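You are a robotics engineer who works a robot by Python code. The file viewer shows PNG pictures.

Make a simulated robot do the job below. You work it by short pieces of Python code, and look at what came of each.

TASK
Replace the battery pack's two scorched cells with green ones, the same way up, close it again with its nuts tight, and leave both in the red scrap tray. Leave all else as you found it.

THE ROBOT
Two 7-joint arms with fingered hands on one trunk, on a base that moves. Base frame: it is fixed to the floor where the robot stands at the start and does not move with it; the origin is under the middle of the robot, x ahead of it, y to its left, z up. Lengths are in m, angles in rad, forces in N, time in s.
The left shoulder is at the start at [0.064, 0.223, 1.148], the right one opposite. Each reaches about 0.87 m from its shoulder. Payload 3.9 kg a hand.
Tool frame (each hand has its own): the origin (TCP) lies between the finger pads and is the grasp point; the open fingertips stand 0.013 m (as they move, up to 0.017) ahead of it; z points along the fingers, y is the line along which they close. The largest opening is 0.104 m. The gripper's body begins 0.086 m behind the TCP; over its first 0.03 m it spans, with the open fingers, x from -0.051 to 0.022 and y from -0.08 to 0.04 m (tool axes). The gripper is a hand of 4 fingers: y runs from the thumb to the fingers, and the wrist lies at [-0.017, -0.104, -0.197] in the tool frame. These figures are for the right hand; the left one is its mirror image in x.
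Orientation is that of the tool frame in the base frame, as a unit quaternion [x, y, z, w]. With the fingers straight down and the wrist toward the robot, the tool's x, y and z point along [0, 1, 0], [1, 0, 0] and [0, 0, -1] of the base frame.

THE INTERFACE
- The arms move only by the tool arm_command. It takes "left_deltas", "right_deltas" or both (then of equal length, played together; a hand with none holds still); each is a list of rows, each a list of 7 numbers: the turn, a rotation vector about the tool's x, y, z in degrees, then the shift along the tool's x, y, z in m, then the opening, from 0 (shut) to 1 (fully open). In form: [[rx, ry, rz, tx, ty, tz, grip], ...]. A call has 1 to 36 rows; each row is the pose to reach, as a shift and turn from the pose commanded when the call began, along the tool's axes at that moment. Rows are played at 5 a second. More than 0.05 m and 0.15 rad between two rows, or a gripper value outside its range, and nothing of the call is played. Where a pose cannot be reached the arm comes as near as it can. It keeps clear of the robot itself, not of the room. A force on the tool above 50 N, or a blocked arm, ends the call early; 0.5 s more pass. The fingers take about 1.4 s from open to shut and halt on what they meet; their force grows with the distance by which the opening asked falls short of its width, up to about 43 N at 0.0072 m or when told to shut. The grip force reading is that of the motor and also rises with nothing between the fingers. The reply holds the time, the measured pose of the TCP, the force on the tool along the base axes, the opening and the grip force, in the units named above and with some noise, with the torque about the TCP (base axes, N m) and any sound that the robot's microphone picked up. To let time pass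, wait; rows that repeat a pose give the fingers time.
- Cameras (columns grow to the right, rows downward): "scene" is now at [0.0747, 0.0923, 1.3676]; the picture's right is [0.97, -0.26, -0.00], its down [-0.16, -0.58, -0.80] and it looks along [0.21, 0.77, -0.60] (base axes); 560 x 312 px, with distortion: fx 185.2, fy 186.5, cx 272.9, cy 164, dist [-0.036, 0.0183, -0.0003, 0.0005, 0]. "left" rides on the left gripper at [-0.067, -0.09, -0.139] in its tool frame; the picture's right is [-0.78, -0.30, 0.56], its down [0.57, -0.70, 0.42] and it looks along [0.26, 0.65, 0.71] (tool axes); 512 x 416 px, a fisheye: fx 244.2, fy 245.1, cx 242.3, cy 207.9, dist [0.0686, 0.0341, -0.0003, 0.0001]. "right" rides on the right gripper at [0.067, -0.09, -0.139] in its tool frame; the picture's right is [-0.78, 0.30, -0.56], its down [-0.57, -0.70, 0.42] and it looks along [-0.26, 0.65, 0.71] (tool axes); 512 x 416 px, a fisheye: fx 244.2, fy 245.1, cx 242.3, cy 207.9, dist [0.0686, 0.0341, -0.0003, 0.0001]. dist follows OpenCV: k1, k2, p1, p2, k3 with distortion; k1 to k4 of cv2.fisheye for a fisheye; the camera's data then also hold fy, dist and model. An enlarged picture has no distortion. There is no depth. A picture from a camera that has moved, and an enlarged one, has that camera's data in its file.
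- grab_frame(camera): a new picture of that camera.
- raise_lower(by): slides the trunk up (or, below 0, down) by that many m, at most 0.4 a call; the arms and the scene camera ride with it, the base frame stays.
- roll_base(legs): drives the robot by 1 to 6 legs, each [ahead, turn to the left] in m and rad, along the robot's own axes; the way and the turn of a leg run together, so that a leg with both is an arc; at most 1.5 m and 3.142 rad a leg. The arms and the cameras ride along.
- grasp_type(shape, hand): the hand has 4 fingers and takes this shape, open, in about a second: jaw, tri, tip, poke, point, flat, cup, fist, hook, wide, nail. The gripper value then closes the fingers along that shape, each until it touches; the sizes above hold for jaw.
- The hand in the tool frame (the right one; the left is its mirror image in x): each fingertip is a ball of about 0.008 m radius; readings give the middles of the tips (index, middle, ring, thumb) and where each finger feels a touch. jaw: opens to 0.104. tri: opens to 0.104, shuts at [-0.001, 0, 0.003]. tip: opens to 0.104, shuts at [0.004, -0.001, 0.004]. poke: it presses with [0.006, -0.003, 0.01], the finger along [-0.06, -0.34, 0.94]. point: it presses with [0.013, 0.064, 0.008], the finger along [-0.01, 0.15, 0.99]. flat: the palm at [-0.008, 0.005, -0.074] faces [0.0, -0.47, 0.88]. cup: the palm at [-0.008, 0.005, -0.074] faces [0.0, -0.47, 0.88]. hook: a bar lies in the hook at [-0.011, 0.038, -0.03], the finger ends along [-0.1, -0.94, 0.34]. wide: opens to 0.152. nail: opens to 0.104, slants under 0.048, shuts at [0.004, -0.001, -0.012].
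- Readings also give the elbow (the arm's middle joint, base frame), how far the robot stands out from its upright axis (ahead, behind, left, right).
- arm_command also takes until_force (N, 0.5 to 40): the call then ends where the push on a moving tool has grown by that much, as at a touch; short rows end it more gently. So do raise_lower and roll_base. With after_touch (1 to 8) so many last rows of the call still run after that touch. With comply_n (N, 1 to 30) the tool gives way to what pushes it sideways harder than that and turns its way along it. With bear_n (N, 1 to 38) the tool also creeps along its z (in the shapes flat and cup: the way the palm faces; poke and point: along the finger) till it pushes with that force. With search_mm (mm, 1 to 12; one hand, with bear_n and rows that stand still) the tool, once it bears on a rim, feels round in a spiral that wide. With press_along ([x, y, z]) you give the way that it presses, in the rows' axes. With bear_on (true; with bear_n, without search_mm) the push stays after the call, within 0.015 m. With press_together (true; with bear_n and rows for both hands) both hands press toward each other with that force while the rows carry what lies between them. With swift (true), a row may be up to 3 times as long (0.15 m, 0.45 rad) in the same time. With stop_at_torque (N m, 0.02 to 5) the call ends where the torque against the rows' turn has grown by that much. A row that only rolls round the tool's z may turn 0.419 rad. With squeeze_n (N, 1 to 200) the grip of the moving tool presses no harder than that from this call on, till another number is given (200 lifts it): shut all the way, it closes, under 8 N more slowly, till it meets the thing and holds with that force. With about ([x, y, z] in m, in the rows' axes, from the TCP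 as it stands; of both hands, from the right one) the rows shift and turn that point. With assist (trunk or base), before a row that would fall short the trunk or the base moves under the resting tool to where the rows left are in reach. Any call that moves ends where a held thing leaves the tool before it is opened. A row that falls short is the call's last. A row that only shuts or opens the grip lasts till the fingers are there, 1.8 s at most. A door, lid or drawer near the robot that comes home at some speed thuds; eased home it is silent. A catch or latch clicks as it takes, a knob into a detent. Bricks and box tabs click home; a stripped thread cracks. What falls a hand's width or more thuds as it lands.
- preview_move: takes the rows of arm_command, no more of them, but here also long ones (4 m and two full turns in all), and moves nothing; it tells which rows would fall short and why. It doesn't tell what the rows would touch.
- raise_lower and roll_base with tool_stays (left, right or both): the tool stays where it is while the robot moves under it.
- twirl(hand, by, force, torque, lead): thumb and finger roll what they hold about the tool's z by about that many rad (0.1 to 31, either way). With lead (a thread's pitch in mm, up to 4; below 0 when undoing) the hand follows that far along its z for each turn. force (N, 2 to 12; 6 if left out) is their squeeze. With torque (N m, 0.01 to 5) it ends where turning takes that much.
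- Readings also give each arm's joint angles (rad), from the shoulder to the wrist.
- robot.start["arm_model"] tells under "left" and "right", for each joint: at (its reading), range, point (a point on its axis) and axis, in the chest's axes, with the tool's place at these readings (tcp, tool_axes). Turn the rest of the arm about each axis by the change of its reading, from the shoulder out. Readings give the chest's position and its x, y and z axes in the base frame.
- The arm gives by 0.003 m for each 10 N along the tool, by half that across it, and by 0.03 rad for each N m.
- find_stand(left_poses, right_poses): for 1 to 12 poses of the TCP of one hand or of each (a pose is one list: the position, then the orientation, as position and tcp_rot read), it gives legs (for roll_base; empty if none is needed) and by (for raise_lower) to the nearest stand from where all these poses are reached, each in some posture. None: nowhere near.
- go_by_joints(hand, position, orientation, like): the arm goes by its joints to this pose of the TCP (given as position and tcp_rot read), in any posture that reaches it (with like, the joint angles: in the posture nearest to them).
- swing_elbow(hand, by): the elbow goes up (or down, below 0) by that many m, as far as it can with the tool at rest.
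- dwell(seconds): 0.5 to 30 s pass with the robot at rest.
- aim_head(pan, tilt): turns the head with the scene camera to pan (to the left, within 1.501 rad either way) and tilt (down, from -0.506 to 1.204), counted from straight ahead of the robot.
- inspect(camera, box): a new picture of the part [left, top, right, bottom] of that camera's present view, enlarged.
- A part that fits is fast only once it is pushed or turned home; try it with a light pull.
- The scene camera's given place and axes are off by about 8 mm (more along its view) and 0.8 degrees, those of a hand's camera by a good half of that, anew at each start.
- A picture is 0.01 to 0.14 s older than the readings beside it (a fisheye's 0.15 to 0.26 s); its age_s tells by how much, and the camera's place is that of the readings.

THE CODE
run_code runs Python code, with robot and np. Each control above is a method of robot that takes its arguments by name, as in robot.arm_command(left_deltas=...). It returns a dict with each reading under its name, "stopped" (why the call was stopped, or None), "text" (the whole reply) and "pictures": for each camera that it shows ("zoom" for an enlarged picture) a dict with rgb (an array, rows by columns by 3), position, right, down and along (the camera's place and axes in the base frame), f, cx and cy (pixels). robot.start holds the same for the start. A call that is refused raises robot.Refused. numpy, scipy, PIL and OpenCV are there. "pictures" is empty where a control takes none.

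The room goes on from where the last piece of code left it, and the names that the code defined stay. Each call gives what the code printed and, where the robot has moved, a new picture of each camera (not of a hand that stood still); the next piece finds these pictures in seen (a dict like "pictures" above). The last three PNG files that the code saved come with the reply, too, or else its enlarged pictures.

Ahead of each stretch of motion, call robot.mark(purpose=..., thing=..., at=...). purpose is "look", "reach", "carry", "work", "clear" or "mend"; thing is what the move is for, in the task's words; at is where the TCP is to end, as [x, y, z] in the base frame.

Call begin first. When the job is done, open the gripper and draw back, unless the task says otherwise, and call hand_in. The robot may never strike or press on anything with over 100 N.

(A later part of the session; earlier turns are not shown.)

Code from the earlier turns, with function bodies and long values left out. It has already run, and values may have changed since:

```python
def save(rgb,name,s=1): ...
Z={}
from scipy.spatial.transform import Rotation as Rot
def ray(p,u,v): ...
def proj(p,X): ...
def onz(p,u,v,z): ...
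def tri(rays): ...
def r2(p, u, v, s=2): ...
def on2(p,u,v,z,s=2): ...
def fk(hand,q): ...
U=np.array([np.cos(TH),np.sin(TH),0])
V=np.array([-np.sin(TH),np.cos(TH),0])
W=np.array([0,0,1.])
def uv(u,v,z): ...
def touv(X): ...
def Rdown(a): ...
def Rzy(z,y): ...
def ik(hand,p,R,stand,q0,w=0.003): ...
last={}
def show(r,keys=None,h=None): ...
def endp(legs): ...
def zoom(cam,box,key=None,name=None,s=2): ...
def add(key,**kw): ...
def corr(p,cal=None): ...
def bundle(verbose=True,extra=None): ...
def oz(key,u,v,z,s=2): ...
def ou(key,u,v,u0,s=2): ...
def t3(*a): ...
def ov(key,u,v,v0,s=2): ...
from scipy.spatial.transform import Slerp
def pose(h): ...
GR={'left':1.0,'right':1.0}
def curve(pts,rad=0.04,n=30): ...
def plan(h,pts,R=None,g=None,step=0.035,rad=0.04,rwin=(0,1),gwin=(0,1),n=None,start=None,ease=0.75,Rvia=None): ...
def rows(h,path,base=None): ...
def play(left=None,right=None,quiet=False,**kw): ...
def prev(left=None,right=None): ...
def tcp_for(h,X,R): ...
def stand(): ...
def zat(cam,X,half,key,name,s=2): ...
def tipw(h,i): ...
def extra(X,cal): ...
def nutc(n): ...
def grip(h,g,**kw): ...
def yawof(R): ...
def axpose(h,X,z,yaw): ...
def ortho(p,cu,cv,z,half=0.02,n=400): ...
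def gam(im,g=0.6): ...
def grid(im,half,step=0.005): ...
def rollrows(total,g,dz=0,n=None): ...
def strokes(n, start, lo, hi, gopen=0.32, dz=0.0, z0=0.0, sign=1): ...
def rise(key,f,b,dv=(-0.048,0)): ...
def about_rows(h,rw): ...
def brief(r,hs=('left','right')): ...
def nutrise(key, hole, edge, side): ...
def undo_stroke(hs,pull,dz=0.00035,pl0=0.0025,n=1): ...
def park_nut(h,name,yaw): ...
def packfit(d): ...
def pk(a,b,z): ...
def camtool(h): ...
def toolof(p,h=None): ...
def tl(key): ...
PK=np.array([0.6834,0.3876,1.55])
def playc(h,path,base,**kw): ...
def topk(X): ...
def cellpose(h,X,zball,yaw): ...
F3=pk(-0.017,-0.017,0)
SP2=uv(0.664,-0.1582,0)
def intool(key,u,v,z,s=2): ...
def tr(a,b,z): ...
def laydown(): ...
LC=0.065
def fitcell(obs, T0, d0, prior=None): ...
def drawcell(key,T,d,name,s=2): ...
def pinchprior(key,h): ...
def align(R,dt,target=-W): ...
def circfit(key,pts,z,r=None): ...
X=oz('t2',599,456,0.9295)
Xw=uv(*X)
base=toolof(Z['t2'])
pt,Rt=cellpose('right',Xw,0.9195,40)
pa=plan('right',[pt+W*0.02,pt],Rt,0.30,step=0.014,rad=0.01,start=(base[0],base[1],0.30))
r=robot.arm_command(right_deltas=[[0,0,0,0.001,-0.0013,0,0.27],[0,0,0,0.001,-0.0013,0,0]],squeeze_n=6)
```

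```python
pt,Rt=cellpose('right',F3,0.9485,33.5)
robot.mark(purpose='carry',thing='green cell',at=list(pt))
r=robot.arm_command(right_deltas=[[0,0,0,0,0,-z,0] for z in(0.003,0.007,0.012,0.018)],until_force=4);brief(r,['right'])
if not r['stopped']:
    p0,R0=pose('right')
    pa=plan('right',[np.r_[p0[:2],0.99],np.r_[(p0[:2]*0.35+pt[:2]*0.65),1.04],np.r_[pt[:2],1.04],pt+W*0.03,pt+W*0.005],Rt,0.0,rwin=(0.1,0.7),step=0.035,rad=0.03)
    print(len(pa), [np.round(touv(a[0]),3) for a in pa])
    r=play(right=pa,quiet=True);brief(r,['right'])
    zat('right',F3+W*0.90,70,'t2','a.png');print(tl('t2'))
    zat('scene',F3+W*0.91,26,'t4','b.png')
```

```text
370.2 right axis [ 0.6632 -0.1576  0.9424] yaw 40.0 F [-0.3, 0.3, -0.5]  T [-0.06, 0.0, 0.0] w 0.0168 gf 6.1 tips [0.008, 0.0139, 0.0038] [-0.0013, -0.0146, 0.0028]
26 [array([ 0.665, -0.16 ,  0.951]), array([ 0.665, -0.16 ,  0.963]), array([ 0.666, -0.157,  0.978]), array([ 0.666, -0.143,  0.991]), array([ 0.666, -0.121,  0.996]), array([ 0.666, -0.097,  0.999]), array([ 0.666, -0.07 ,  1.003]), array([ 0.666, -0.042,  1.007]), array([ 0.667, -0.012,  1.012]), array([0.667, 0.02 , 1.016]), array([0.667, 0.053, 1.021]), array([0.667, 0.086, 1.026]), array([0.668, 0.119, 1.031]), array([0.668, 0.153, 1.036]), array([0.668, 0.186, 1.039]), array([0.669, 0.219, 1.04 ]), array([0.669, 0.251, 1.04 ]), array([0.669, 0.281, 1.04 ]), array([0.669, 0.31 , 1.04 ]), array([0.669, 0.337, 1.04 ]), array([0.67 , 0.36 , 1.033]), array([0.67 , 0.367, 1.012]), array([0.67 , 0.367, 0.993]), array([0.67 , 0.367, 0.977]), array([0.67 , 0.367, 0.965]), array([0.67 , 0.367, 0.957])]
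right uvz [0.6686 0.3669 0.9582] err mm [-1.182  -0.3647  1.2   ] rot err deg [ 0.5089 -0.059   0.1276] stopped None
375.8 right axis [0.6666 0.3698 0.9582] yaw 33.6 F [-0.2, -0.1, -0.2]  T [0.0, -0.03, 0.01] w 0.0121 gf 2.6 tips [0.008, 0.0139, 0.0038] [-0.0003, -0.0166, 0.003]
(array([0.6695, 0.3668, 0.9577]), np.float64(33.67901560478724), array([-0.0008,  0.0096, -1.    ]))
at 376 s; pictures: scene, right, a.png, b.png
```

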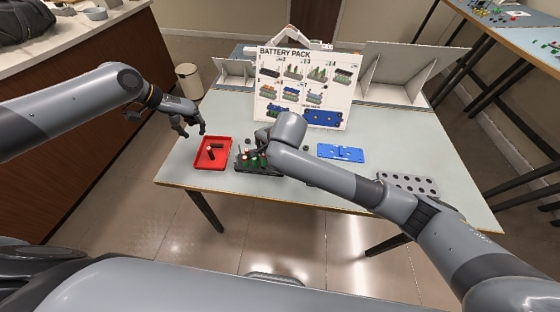

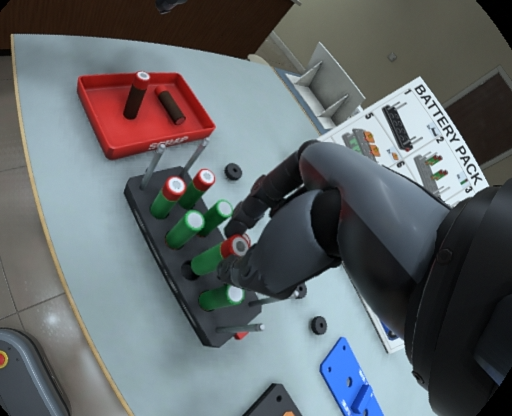

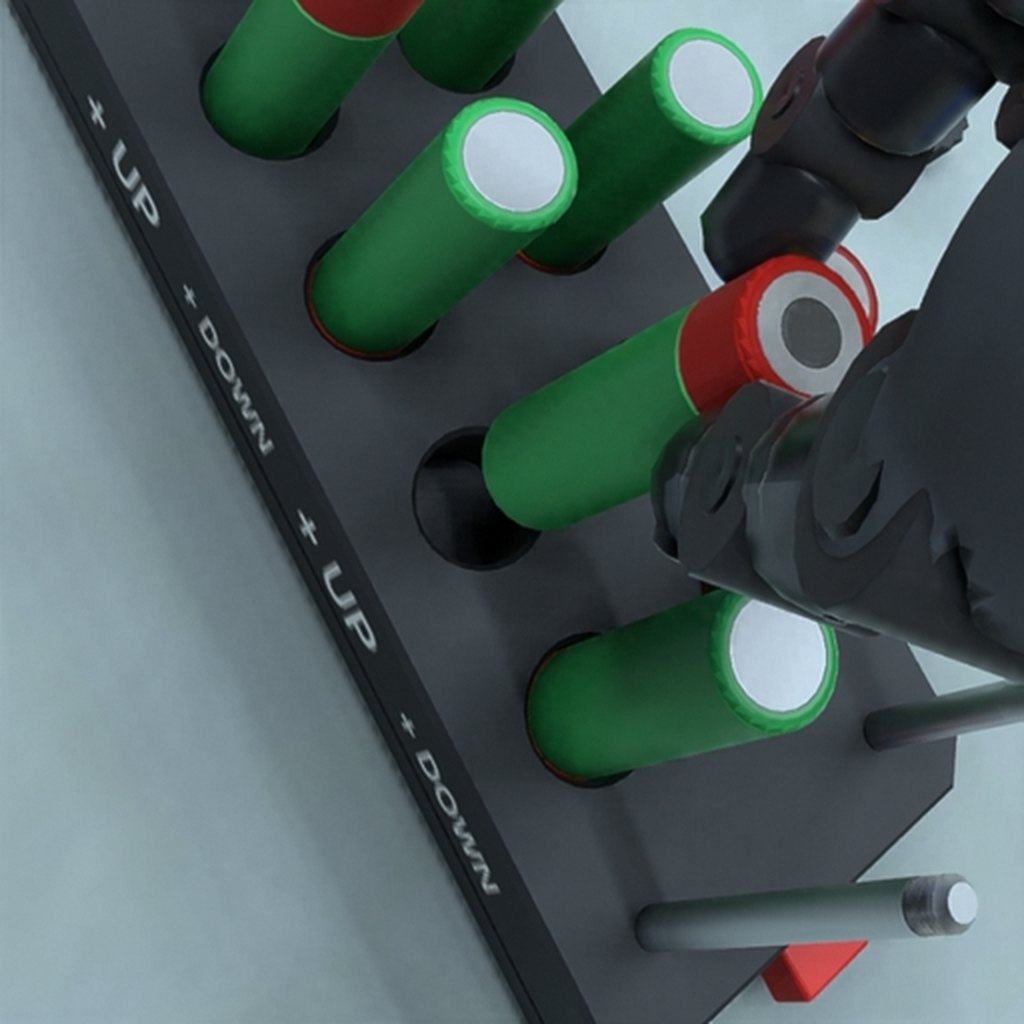

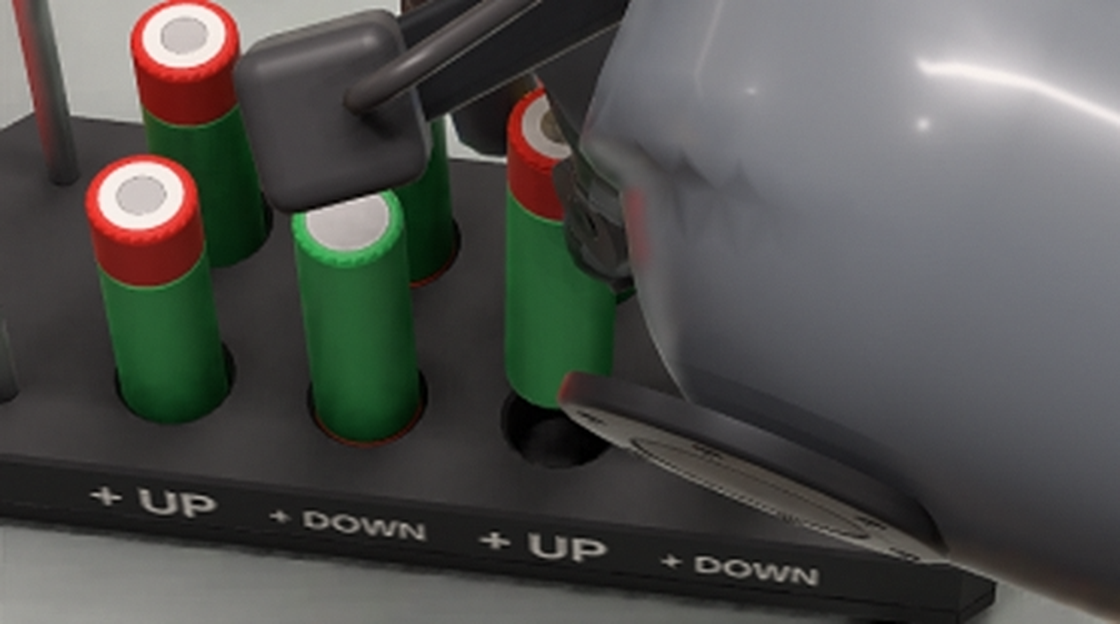

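```python
zat('left',F3+W*0.91,35,'t1','c.png')
print('F3 R',circfit('t2',[(412,497),(470,426),(485,570),(430,447),(430,547),(535,538)],0.878))
print('F3 S',circfit('t4',[(500,422),(555,469),(595,456),(514,452),(512,392)],0.878))
p,R=toolof(Z['t2'])
T0=p+R@np.array([0.004,-0.001,-0.007]);d0=R[:,2]
obs=[('t2','top',810,333),('t2','rimB',482,462),('t2','rimB',535,530),('t2','rimB',500,412),('t2','edge',600,353),('t2','edge',620,507),('t2','edge',735,281)]
T,d=fitcell(obs,T0,d0,pinchprior('t2','right'));print(touv(T),touv(d),touv(T+d*LC),R.T@(T-p),R.T@d)
```

```text
F3 R (array([0.6661, 0.3711, 0.0104]), np.float64(0.11401768163725977))
F3 S (array([0.6686, 0.371 , 0.01  ]), np.float64(0.1396533065404718))
fit rms mm 0.14305191597517236
[0.666  0.368  0.9635] [-0.0013  0.0411 -0.9992] [0.6659 0.3707 0.8986] [ 0.0029 -0.0022 -0.0058] [0.0265 0.0171 0.9995]
at 376 s; pictures: c.png
```

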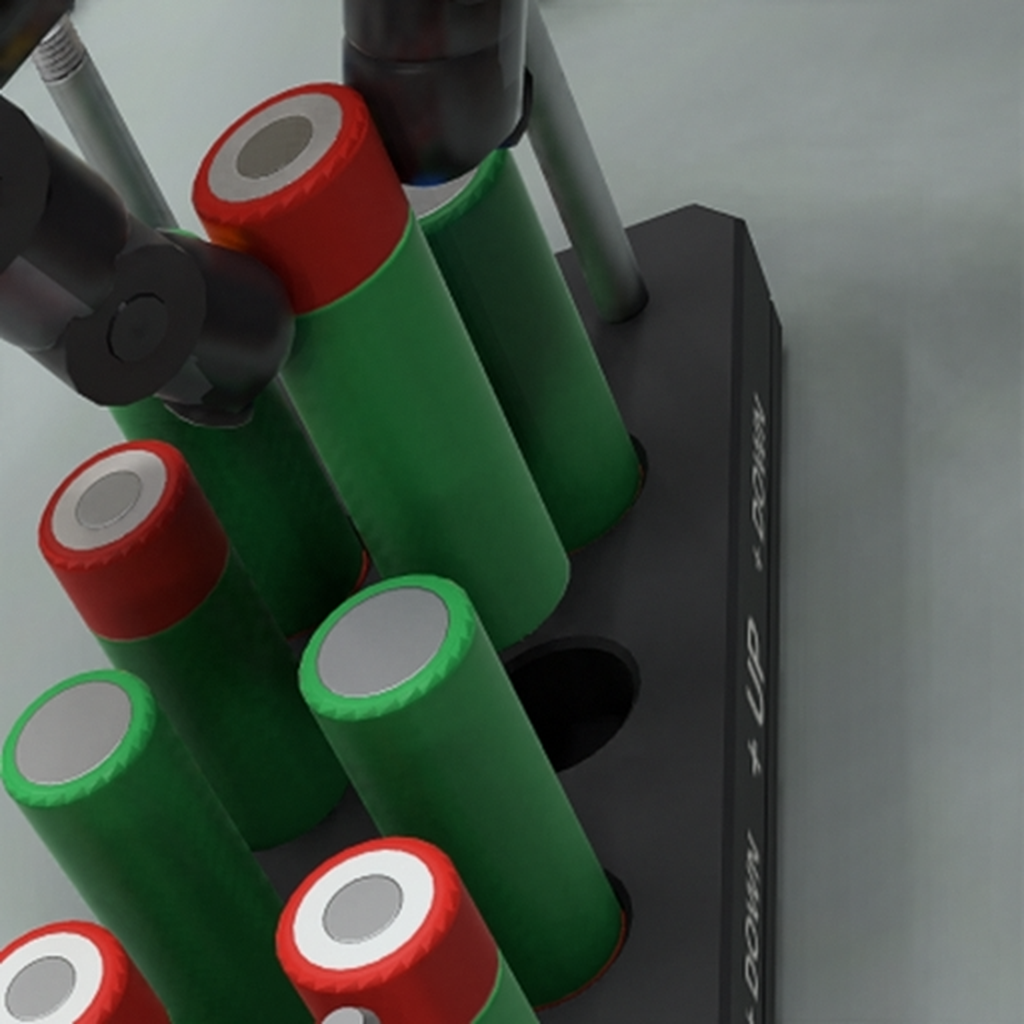

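```python
p,R=toolof(Z['t2'])
Bt=R.T@(T+d*LC-p);dtool=R.T@d
R1=align(R,dtool)
B0=p+R@Bt;Bg=uv(0.6661,0.3711,0)
sl=Slerp([0,1],Rot.from_matrix(np.array([R,R1])))
path=[]
for i,z in enumerate(np.arange(B0[2]-0.004,0.8615,-0.004)):
    f=min(1,(i+1)/3);Ri=sl(f).as_matrix();B=np.r_[B0[:2]+(Bg[:2]-B0[:2])*f,z];path.append((B-Ri@Bt,Ri,0.0))
robot.mark(purpose='carry',thing='green cell',at=list(path[-2][0]))
r=playc('right',path,(p,R),until_force=2.5);print(len(path))
zat('right',F3+W*0.90,70,'t2','a.png');print(tl('t2'))
zat('left',F3+W*0.91,35,'t1','c.png');
```

```text
378.3 right axis [0.668  0.3725 0.9267] yaw 33.6 F [-0.1, 0.2, -0.6]  T [-0.02, 0.02, 0.01] w 0.012 gf 3.1 tips [0.008, 0.0139, 0.0038] [-0.0002, -0.0143, 0.0033]
STOPPED stopped in row 9 (right hand): the force on the tool changed by as much as was asked; the commanded pose now lies on the row's line, as far along as the tool got
9
(array([0.6702, 0.3691, 0.9262]), np.float64(33.52628696745762), array([-0.0018, -0.0301, -0.9995]))
at 378 s; pictures: scene, right, a.png, c.png
```

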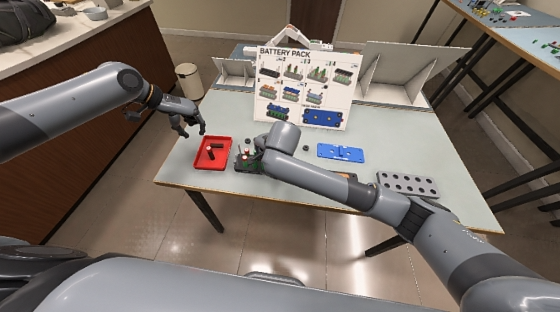

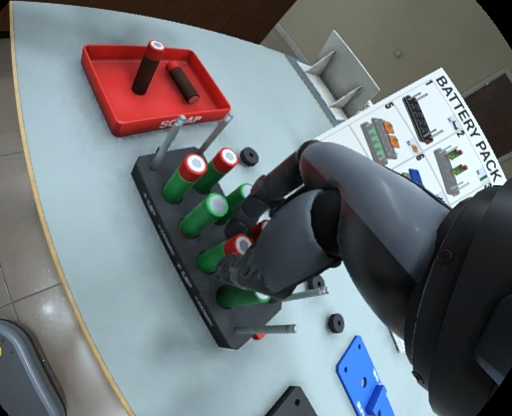

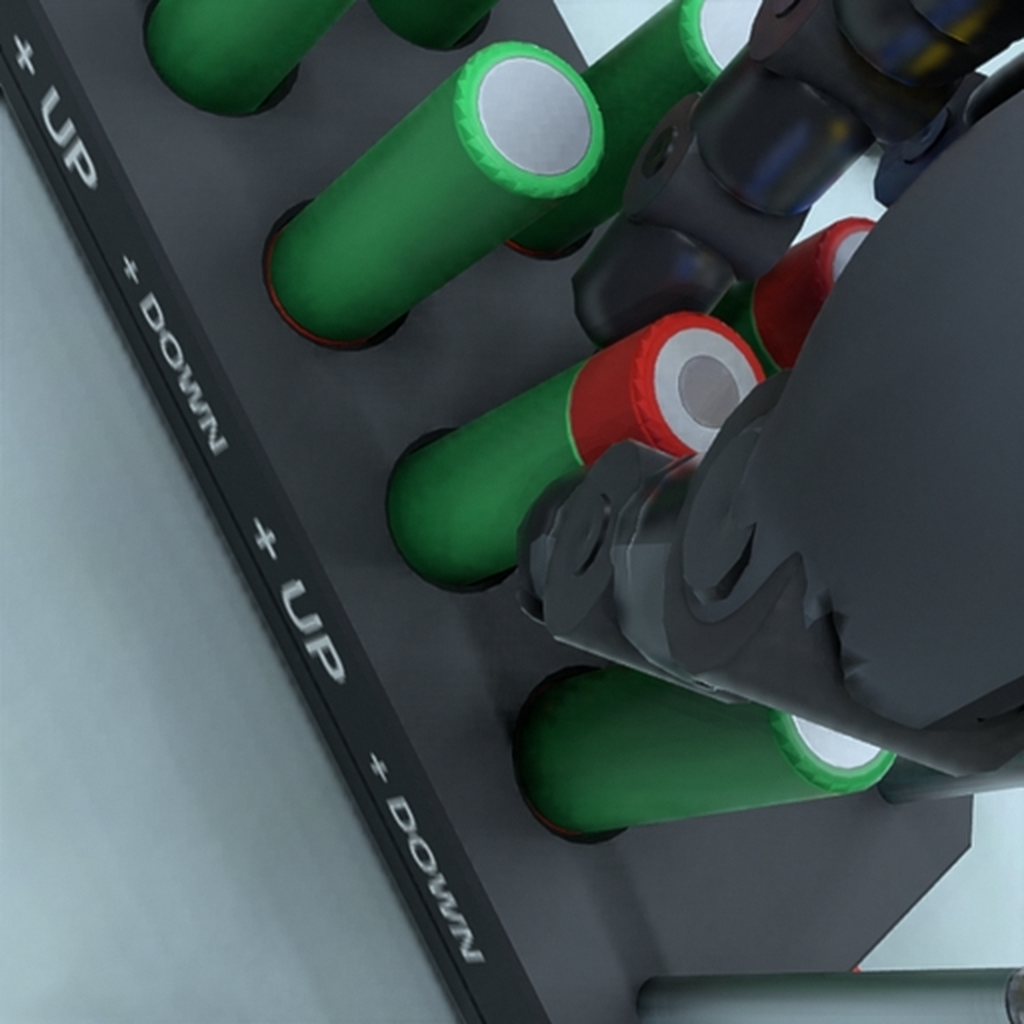

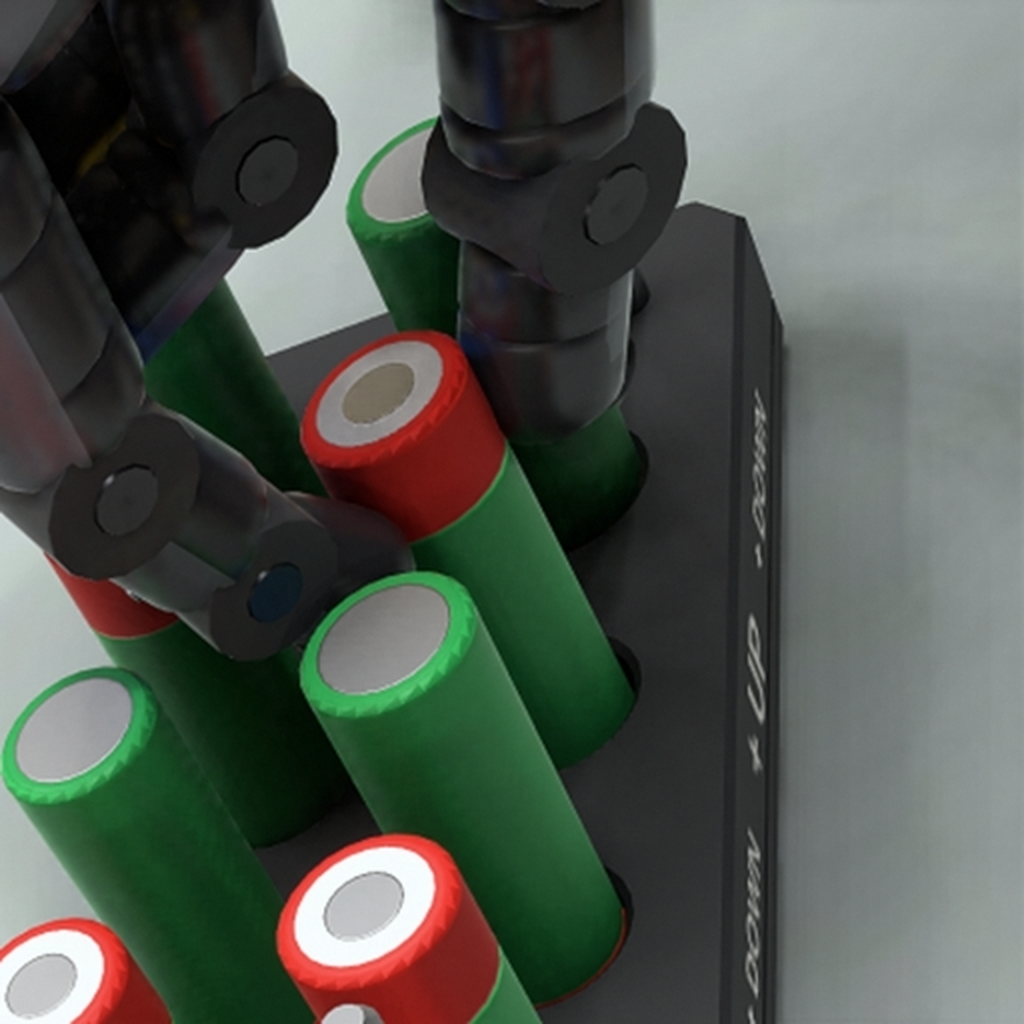

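```python
p0,R0=pose('right')
robot.mark(purpose='clear',thing='green cell',at=list(p0+W*0.06))
GR['right']=0.28
r=robot.arm_command(right_deltas=[[0,0,0,0,0,0,0.28]]);brief(r,['right'])
for k in('plg','plu','plp','plr'): print(k,Z[k]['cam'],tl(k))
pp,Rp=toolof(Z['plp'])
p0,R0=pose('right')
pa=plan('right',[p0+W*0.065,np.r_[pp[:2],0.99],np.r_[pp[:2],0.925]],Rdown(0.4),0.86,rwin=(0.2,0.85),gwin=(0.25,0.8),rad=0.035,step=0.035)
robot.mark(purpose='reach',thing='top plate',at=list(pp))
r=play(right=pa,quiet=True);brief(r,['right'])
r=robot.grasp_type(shape='tri',hand='right');brief(r,['right']);GR['right']=1.0
zoom('right',[70,130,330,390],'t2','a.png');print(tl('t2'))
save(Z['plp']['rgb'],'b.png',2)
zat('scene',pk(0,0,0.91),30,'t4','c.png');
```

```text
379.8 right axis [0.6679 0.3726 0.9271] yaw 33.6 F [-0.2, 0.2, -1.0] [-0.2, -0.11, -0.25] T [0.02, 0.03, -0.02] w 0.026 gf 0.0 tips [0.0091, 0.0214, 0.0045] [0.0001, -0.0239, 0.0032]
plg right (array([0.6832, 0.3879, 0.9349]), np.float64(1.2644804789026862), array([-0.0032, -0.0002, -1.    ]))
plu right (array([0.6827, 0.3874, 0.9763]), np.float64(1.409438255333185), array([-0.0027, -0.0019, -1.    ]))
plp right (array([0.6667, 0.1152, 0.8728]), np.float64(0.3788272455842582), array([ 0.0033,  0.0032, -1.    ]))
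plr right (array([0.6677, 0.1164, 0.8714]), np.float64(0.4516908333750361), array([ 0.0035,  0.0009, -1.    ]))
right uvz [0.6658 0.1137 0.9268] err mm [-0.8816 -1.471   1.8   ] rot err deg [-0.0607  0.2489 -0.1154] stopped None
383.0 right axis [0.6658 0.1172 0.9268] yaw 0.3 F [0.1, -0.9, 0.0]  T [0.0, -0.02, -0.02] w 0.0915 gf 0.1 tips [0.0115, 0.0516, 0.0047] [-0.0001, -0.054, 0.0027]
383.9 right axis [0.6659 0.1172 0.9272] yaw 0.3 F [0.1, -0.2, -0.6]  T [0.01, 0.0, -0.01] w 0.0914 gf 0.1 tips [0.0125, 0.0592, 0.0032] [0.0004, -0.0595, 0.0012]
(array([0.6659, 0.1127, 0.9269]), np.float64(0.2945316277258838), array([-0.0019, -0.0035, -1.    ]))
at 384 s; pictures: scene, right, a.png, b.png, c.png
```

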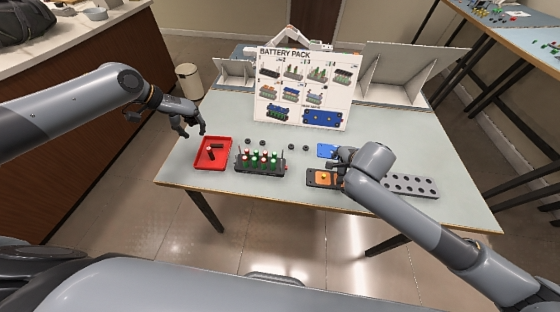

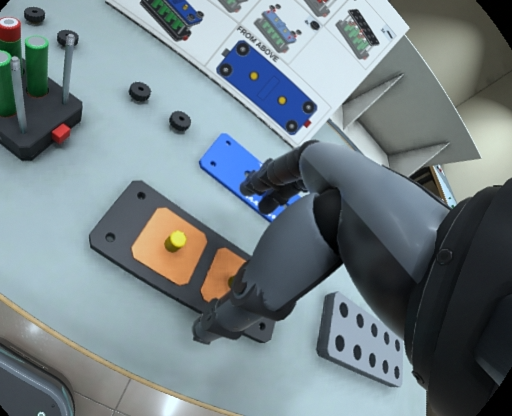

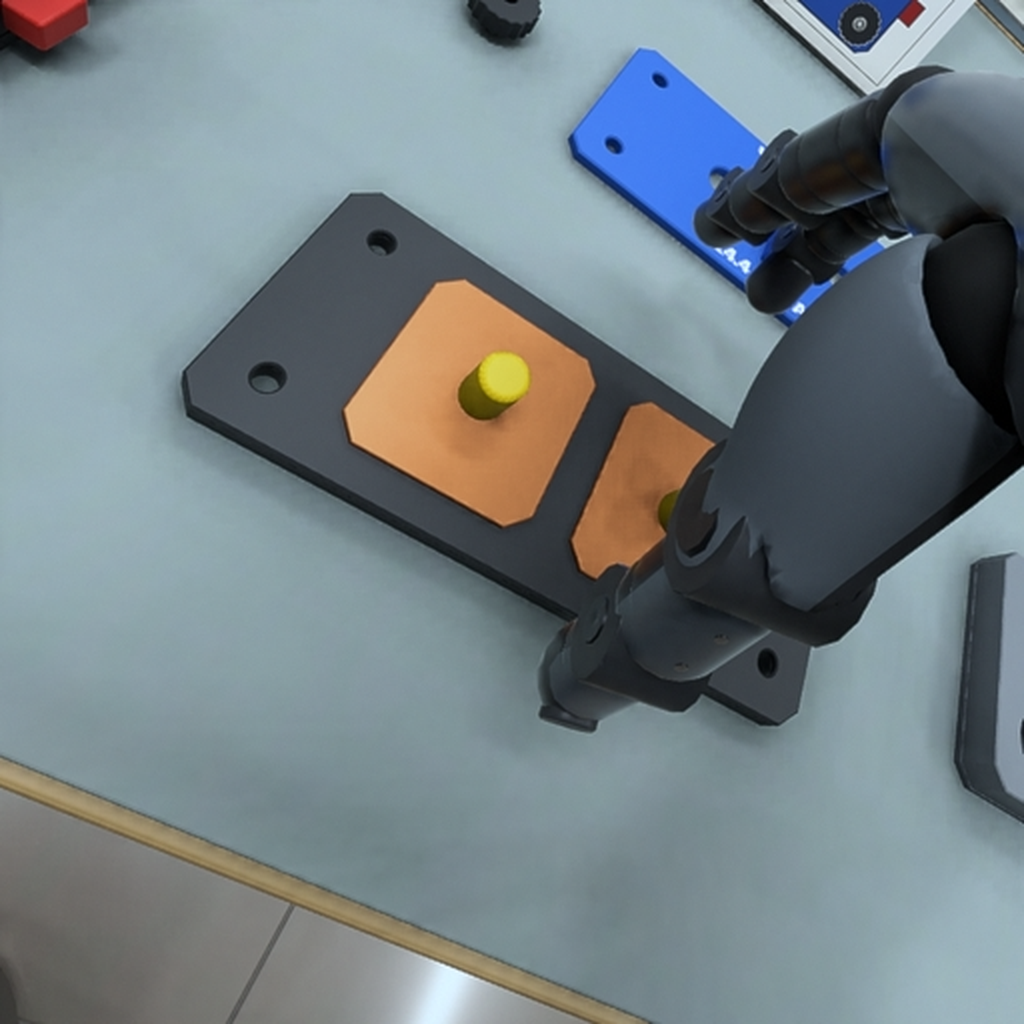

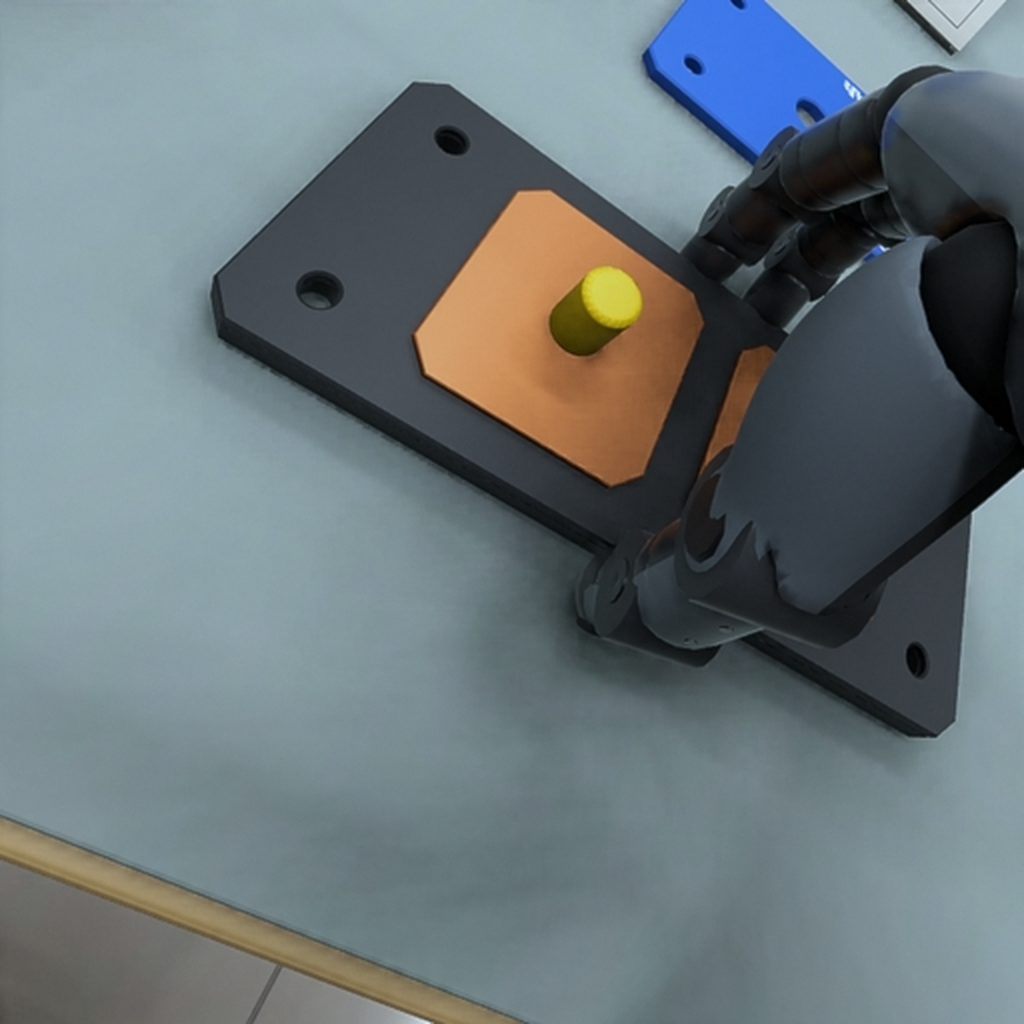

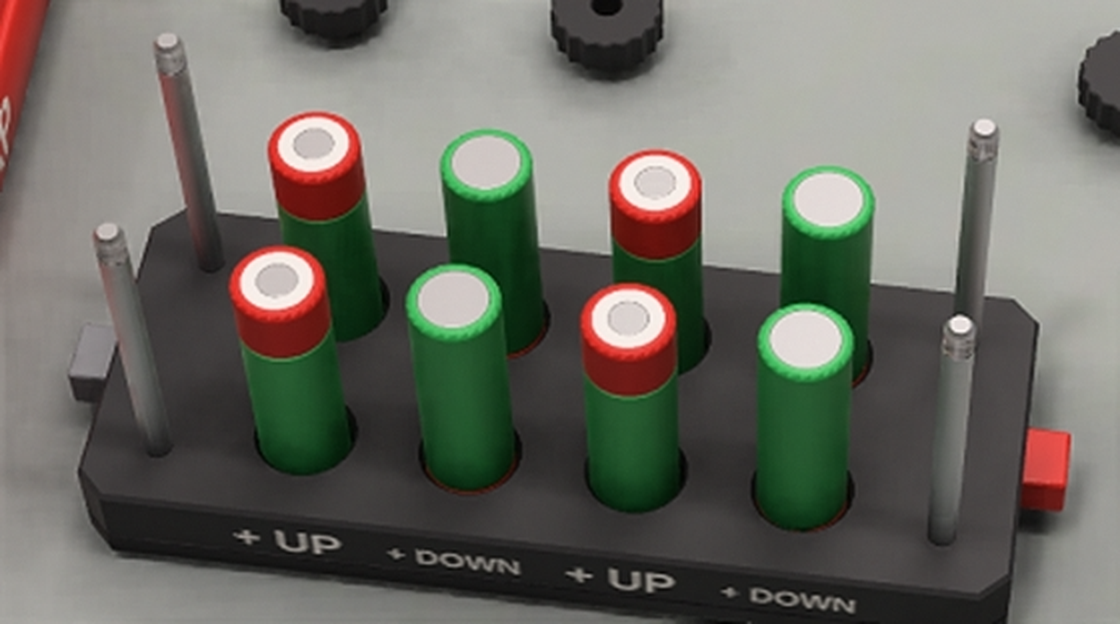

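```python
S={'BL':oz('t4',167,42,0.951),'FL':oz('t4',107,232,0.951),'BR':oz('t4',984,128,0.951),'FR':oz('t4',959,324,0.951)}
PKs,e=packfit(S);print(PKs,e)
def topk(X,P):
    c,s=np.cos(np.radians(P[2])),np.sin(np.radians(P[2]));d=X[:2]-P[:2];return np.array([c*d[0]+s*d[1],-s*d[0]+c*d[1]])*1000
for q in[(314,143),(486,162),(655,182),(828,200),(277,281),(453,300),(628,318),(805,338)]: print(topk(oz('t4',*q,0.9325),PKs))
H={'FL':oz('t2',267,377,0.870),'BL':oz('t2',381,242,0.870),'FR':oz('t2',767,662,0.870)}
print(H,packfit(H))
H2={'FL':oz('plp',319,289,0.870),'BL':oz('plp',451,140,0.870),'FR':oz('plp',917,660,0.870)}
print(H2,packfit(H2))
```

```text
[0.6833 0.3876 1.6607] 0.3293559229448628
[17.6132 51.2032]
[17.4531 16.7809]
[ 16.9631 -16.8846]
[ 17.0825 -51.0435]
[-17.1297  51.1608]
[-17.0778  17.0114]
[-16.8161 -16.7117]
[-16.975  -50.6838]
{'FL': array([0.64 , 0.195, 0.87 ]), 'BL': array([0.6879, 0.196 , 0.87  ]), 'FR': array([0.6433, 0.0348, 0.87  ])} (array([0.6657, 0.1155, 1.2086]), np.float64(0.14560939221537617))
{'FL': array([0.6415, 0.1955, 0.87  ]), 'BL': array([0.6901, 0.1963, 0.87  ]), 'FR': array([0.6442, 0.033 , 0.87  ])} (array([0.6671, 0.1151, 0.9875]), np.float64(1.6620747510983773))
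at 384 s; pictures: none, as the robot has not moved
```

```python
base=toolof(Z['t2'])
pt=uv(0.6657,0.1155,0.8728);Rt=Rdown(0.9)
robot.mark(purpose='reach',thing='top plate',at=list(pt))
pa=plan('right',[pt+W*0.03,pt+W*0.008],Rt,0.86,step=0.014,rad=0.01,rwin=(0,0.6),gwin=(0,0.6),start=(base[0],base[1],1.0))
r=playc('right',pa,base)
zoom('right',[70,130,330,390],'t2');b2=toolof(Z['t2']);print(tl('t2'))
dz=b2[0][2]-0.8728
r=robot.arm_command(right_deltas=[[0,0,0,0,0,dz*f,0.86] for f in(0.5,1)],until_force=2.5);brief(r,['right'])
zoom('right',[70,130,330,390],'t2','a.png');print(tl('t2'))
save(Z['plr']['rgb'],'b.png',2)
```

```text
385.6 right axis [0.6632 0.1203 0.8786] yaw 0.9 F [0.0, 0.0, 0.6]  T [0.02, 0.01, 0.01] w 0.0914 gf 0.1 tips [0.0107, 0.0499, 0.0051] [-0.0004, -0.0528, 0.0032]
(array([0.6637, 0.1166, 0.8804]), np.float64(0.7533047302250276), array([-0.0025, -0.0018, -1.    ]))
386.5 right axis [0.665  0.1197 0.8735] yaw 0.7 F [0.7, -0.6, 0.7]  T [-0.01, -0.02, -0.03] w 0.0902 gf 0.0 tips [0.0104, 0.0471, 0.0061] [-0.0004, -0.0525, 0.003]
(array([0.6653, 0.1177, 0.8736]), np.float64(0.7285610963694154), array([ 0.0005, -0.0044, -1.    ]))
at 386 s; pictures: scene, right, a.png, b.png
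```

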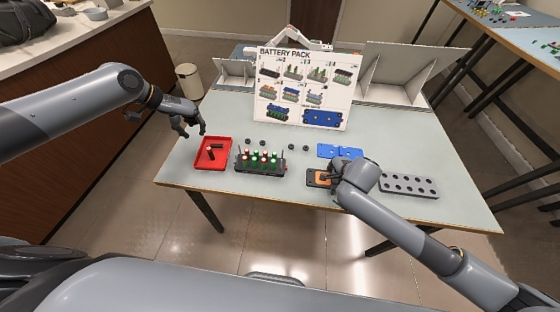

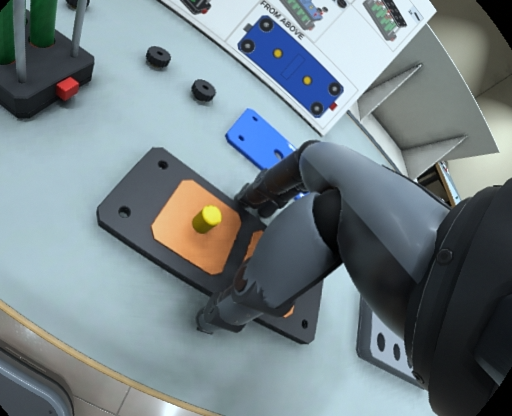

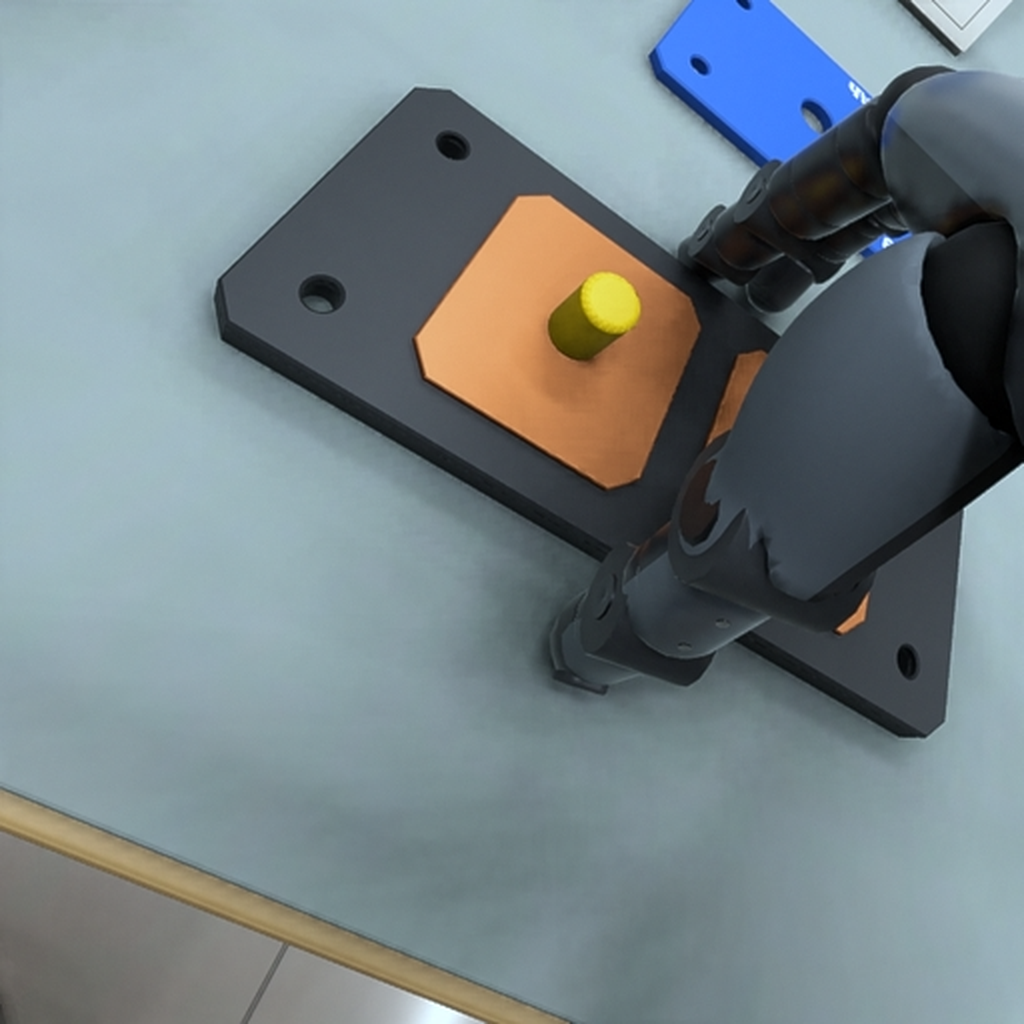

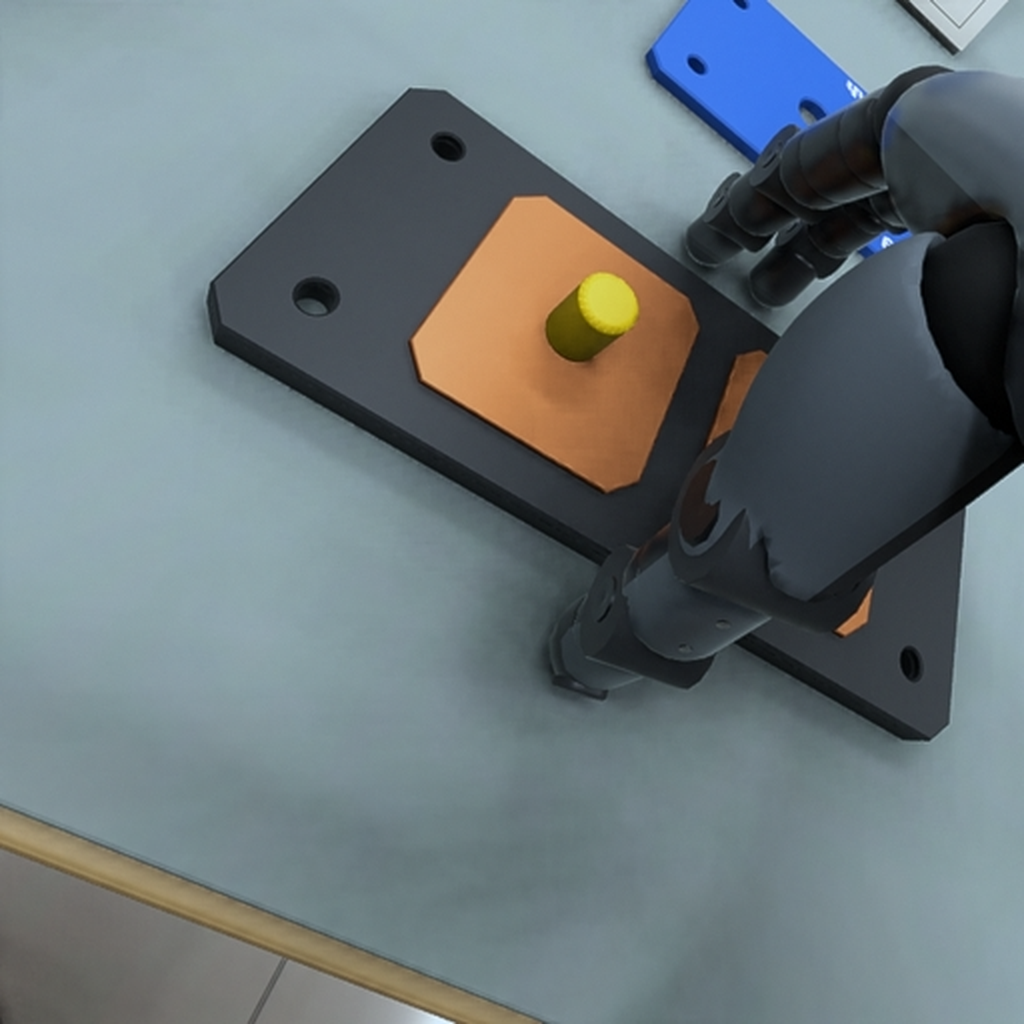

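```python
print(last['right_touch'],last['right_fingertips'])
GR['right']=0
r=robot.arm_command(right_deltas=[[0,0,0,0,0,0,0]],squeeze_n=12);brief(r,['right']);print(r['right_touch'],r['right_fingertips'])
zoom('right',[70,130,330,390],'t2','a.png');print(tl('t2'))
```

```text
[[0.0109, 0.0441, 0.0103], None, None, None] [[0.0104, 0.0471, 0.0061], [-0.0106, 0.0524, 0.0034], [-0.0304, -0.0069, -0.0539], [-0.0004, -0.0525, 0.003]]
388.0 right axis [0.6645 0.1198 0.8733] yaw 0.9 F [0.0, 1.2, 0.9] [-0.08, -0.16, 0.41] T [0.01, 0.02, 0.02] w 0.077 gf 12.1 tips [0.0107, 0.0479, 0.0055] [0.0007, -0.0412, 0.0029]
[[0.0107, 0.0424, 0.0047], [-0.0116, 0.0418, 0.0041], None, [0.0002, -0.0356, 0.0037]] [[0.0107, 0.0479, 0.0055], [-0.0111, 0.0459, 0.004], [-0.0304, -0.0074, -0.0598], [0.0007, -0.0412, 0.0029]]
(array([0.6648, 0.1177, 0.8735]), np.float64(0.7606301346417991), array([-0.0011, -0.0042, -1.    ]))
at 388 s; pictures: scene, right, a.png
```

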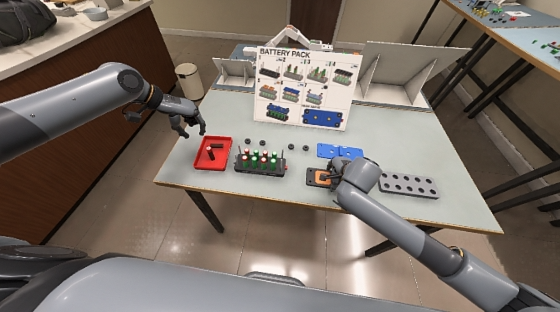

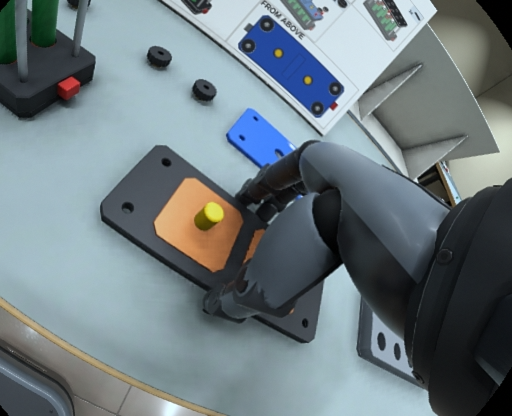

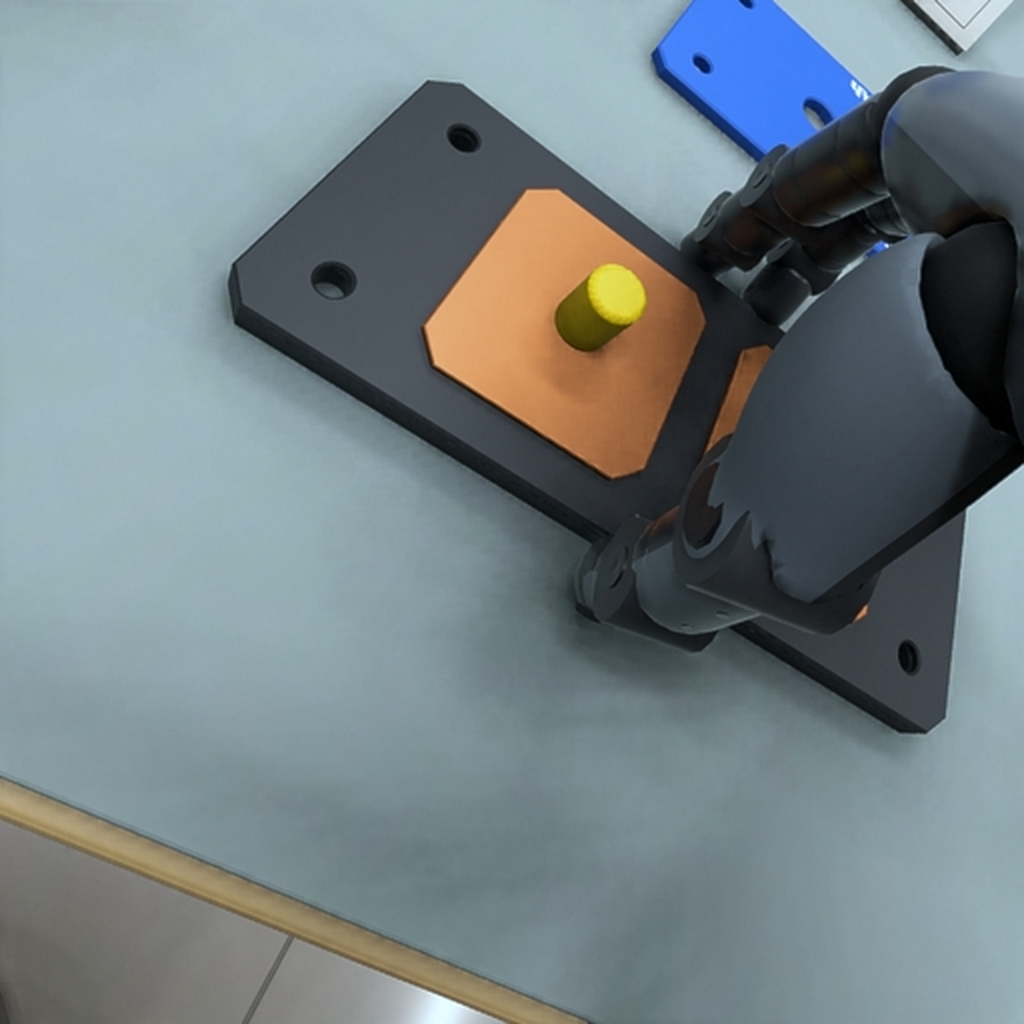

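```python
pH={'FL':(333,280),'BL':(463,138),'FR':(908,657)}
H={k:oz('t2',*q,0.870) for k,q in pH.items()};print(H,packfit(H))
Pp,_=packfit(H);p,R=toolof(Z['t2']);Z['pl0']=Z['t2']
# plate frame in the tool
def Rz(a): return Rot.from_rotvec(W*np.radians(a)).as_matrix()
Ct=R.T@(uv(Pp[0],Pp[1],0.870)-p);Rpt=R.T@Rz(Pp[2])@np.c_[U,V,W]
def platepose(P,ztop):
    Rt=Rz(P[2])@np.c_[U,V,W]@Rpt.T;return uv(P[0],P[1],ztop)-Rt@Ct,Rt
pt,Rt=platepose(PK,0.975);print(Ct,touv(pt),yawof(Rt))
robot.mark(purpose='carry',thing='top plate',at=list(platepose(PK,0.9357)[0]))
r=robot.arm_command(right_deltas=[[0,0,0,0,0,-z,0] for z in(0.002,0.006,0.012,0.02)]);brief(r,['right']);print(r['right_touch'])
zoom('right',[70,130,330,390],'t2','a.png');print(tl('t2'))
```

```text
{'FL': array([0.6423, 0.1971, 0.87  ]), 'BL': array([0.6903, 0.1973, 0.87  ]), 'FR': array([0.6429, 0.0371, 0.87  ])} (array([0.6666, 0.1172, 0.2299]), np.float64(0.03654862388399738))
[-0.0005  0.0018  0.0035] [0.6816 0.3881 0.9785] 2.080761633177341
389.4 right axis [0.6657 0.1214 0.888 ] yaw 0.9 F [-0.1, 0.8, -0.1]  T [0.01, 0.0, -0.01] w 0.0455 gf 0.2 tips [0.0116, 0.0412, 0.0041] [0.0005, -0.0261, 0.0026]
STOPPED stopped in row 4 (right hand): the held thing left the tool; the commanded pose is now the measured one
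Traceback (most recent call last):
  File "code114", line 11, in <module>
    r=robot.arm_command(right_deltas=[[0,0,0,0,0,-z,0] for z in(0.002,0.006,0.012,0.02)]);brief(r,['right']);print(r['right_touch'])
                                                                                                                   ~^^^^^^^^^^^^^^^
KeyError: 'right_touch'
at 390 s; pictures: scene, right
```

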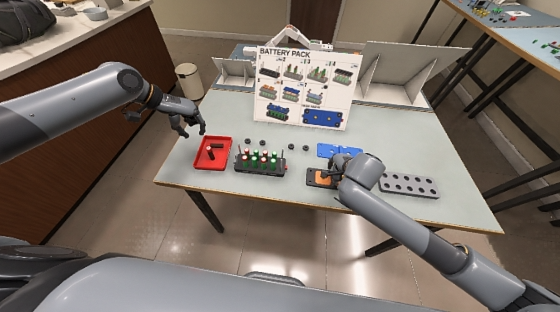

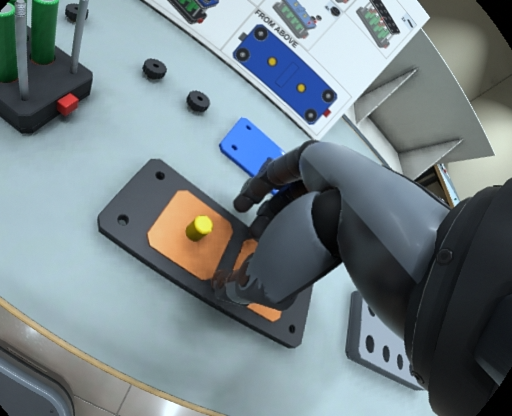

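```python
print(r['text'])
zoom('right',[70,130,330,390],'t2','a.png');print(tl('t2'))
zat('scene',uv(0.666,0.116,0.87),30,'t4','c.png')
save(Z['plu']['rgb'],'b.png',2)
```

```text
time_s: 389.4
left_position: [0.5594, 0.707, 1.021]
left_tcp_rot: [0.924, 0.383, 0.0, 0.003]
left_ft_force: [-0.3, 0.5, 0.0]
left_wrist_torque: [-0.01, 0.01, 0.03]
left_gripper_width: 0.0292
left_gripper_force: 0.1
left_shape: tip
left_fingertips: [[-0.0085, 0.0224, 0.0034], [0.0116, -0.0033, -0.0463], [0.0292, -0.007, -0.0543], [-0.0002, -0.0249, 0.0027]]
left_joint angles: [0.208, 1.494, -0.22, 1.991, 1.829, -1.009, -0.562]
left_elbow: [0.1472, 0.8162, 1.2369]
right_position: [0.6358, 0.2301, 0.888]
right_tcp_rot: [0.638, 0.77, 0.0, 0.0]
right_ft_force: [-0.1, 0.8, -0.1]
right_wrist_torque: [0.01, 0.0, -0.01]
right_gripper_width: 0.0455
right_gripper_force: 0.2
right_shape: tri
right_fingertips: [[0.0116, 0.0412, 0.0041], [-0.0119, 0.0277, 0.0036], [-0.0301, -0.0071, -0.0552], [0.0005, -0.0261, 0.0026]]
right_joint angles: [0.248, 0.864, -0.806, 2.149, 0.19, -1.265, 1.087]
right_elbow: [0.3444, -0.0954, 1.0648]
right joints allow a turn about the tool's z of: [1.047, -4.189]
trunk travel left (down, up): [-0.709, 0.231]
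robot x, y, heading: [0.1097, 0.2965, 0.179]
stands out: [0.572, 0.236, 0.576, 0.501]
chest position: [0.1125, 0.2938, 1.2564]
chest axes: [[0.9838, 0.179, -0.0003], [-0.179, 0.9838, 0.0], [0.0003, 0.0001, 1.0]]
head pan, tilt: [0.15, 0.951]
stopped in row 4 (right hand): the held thing left the tool; the commanded pose is now the measured one
(array([0.666 , 0.117 , 0.8882]), np.float64(0.8358404311186339), array([ 0.0015, -0.0001, -1.    ]))
at 391 s; pictures: a.png, c.png, b.png
```

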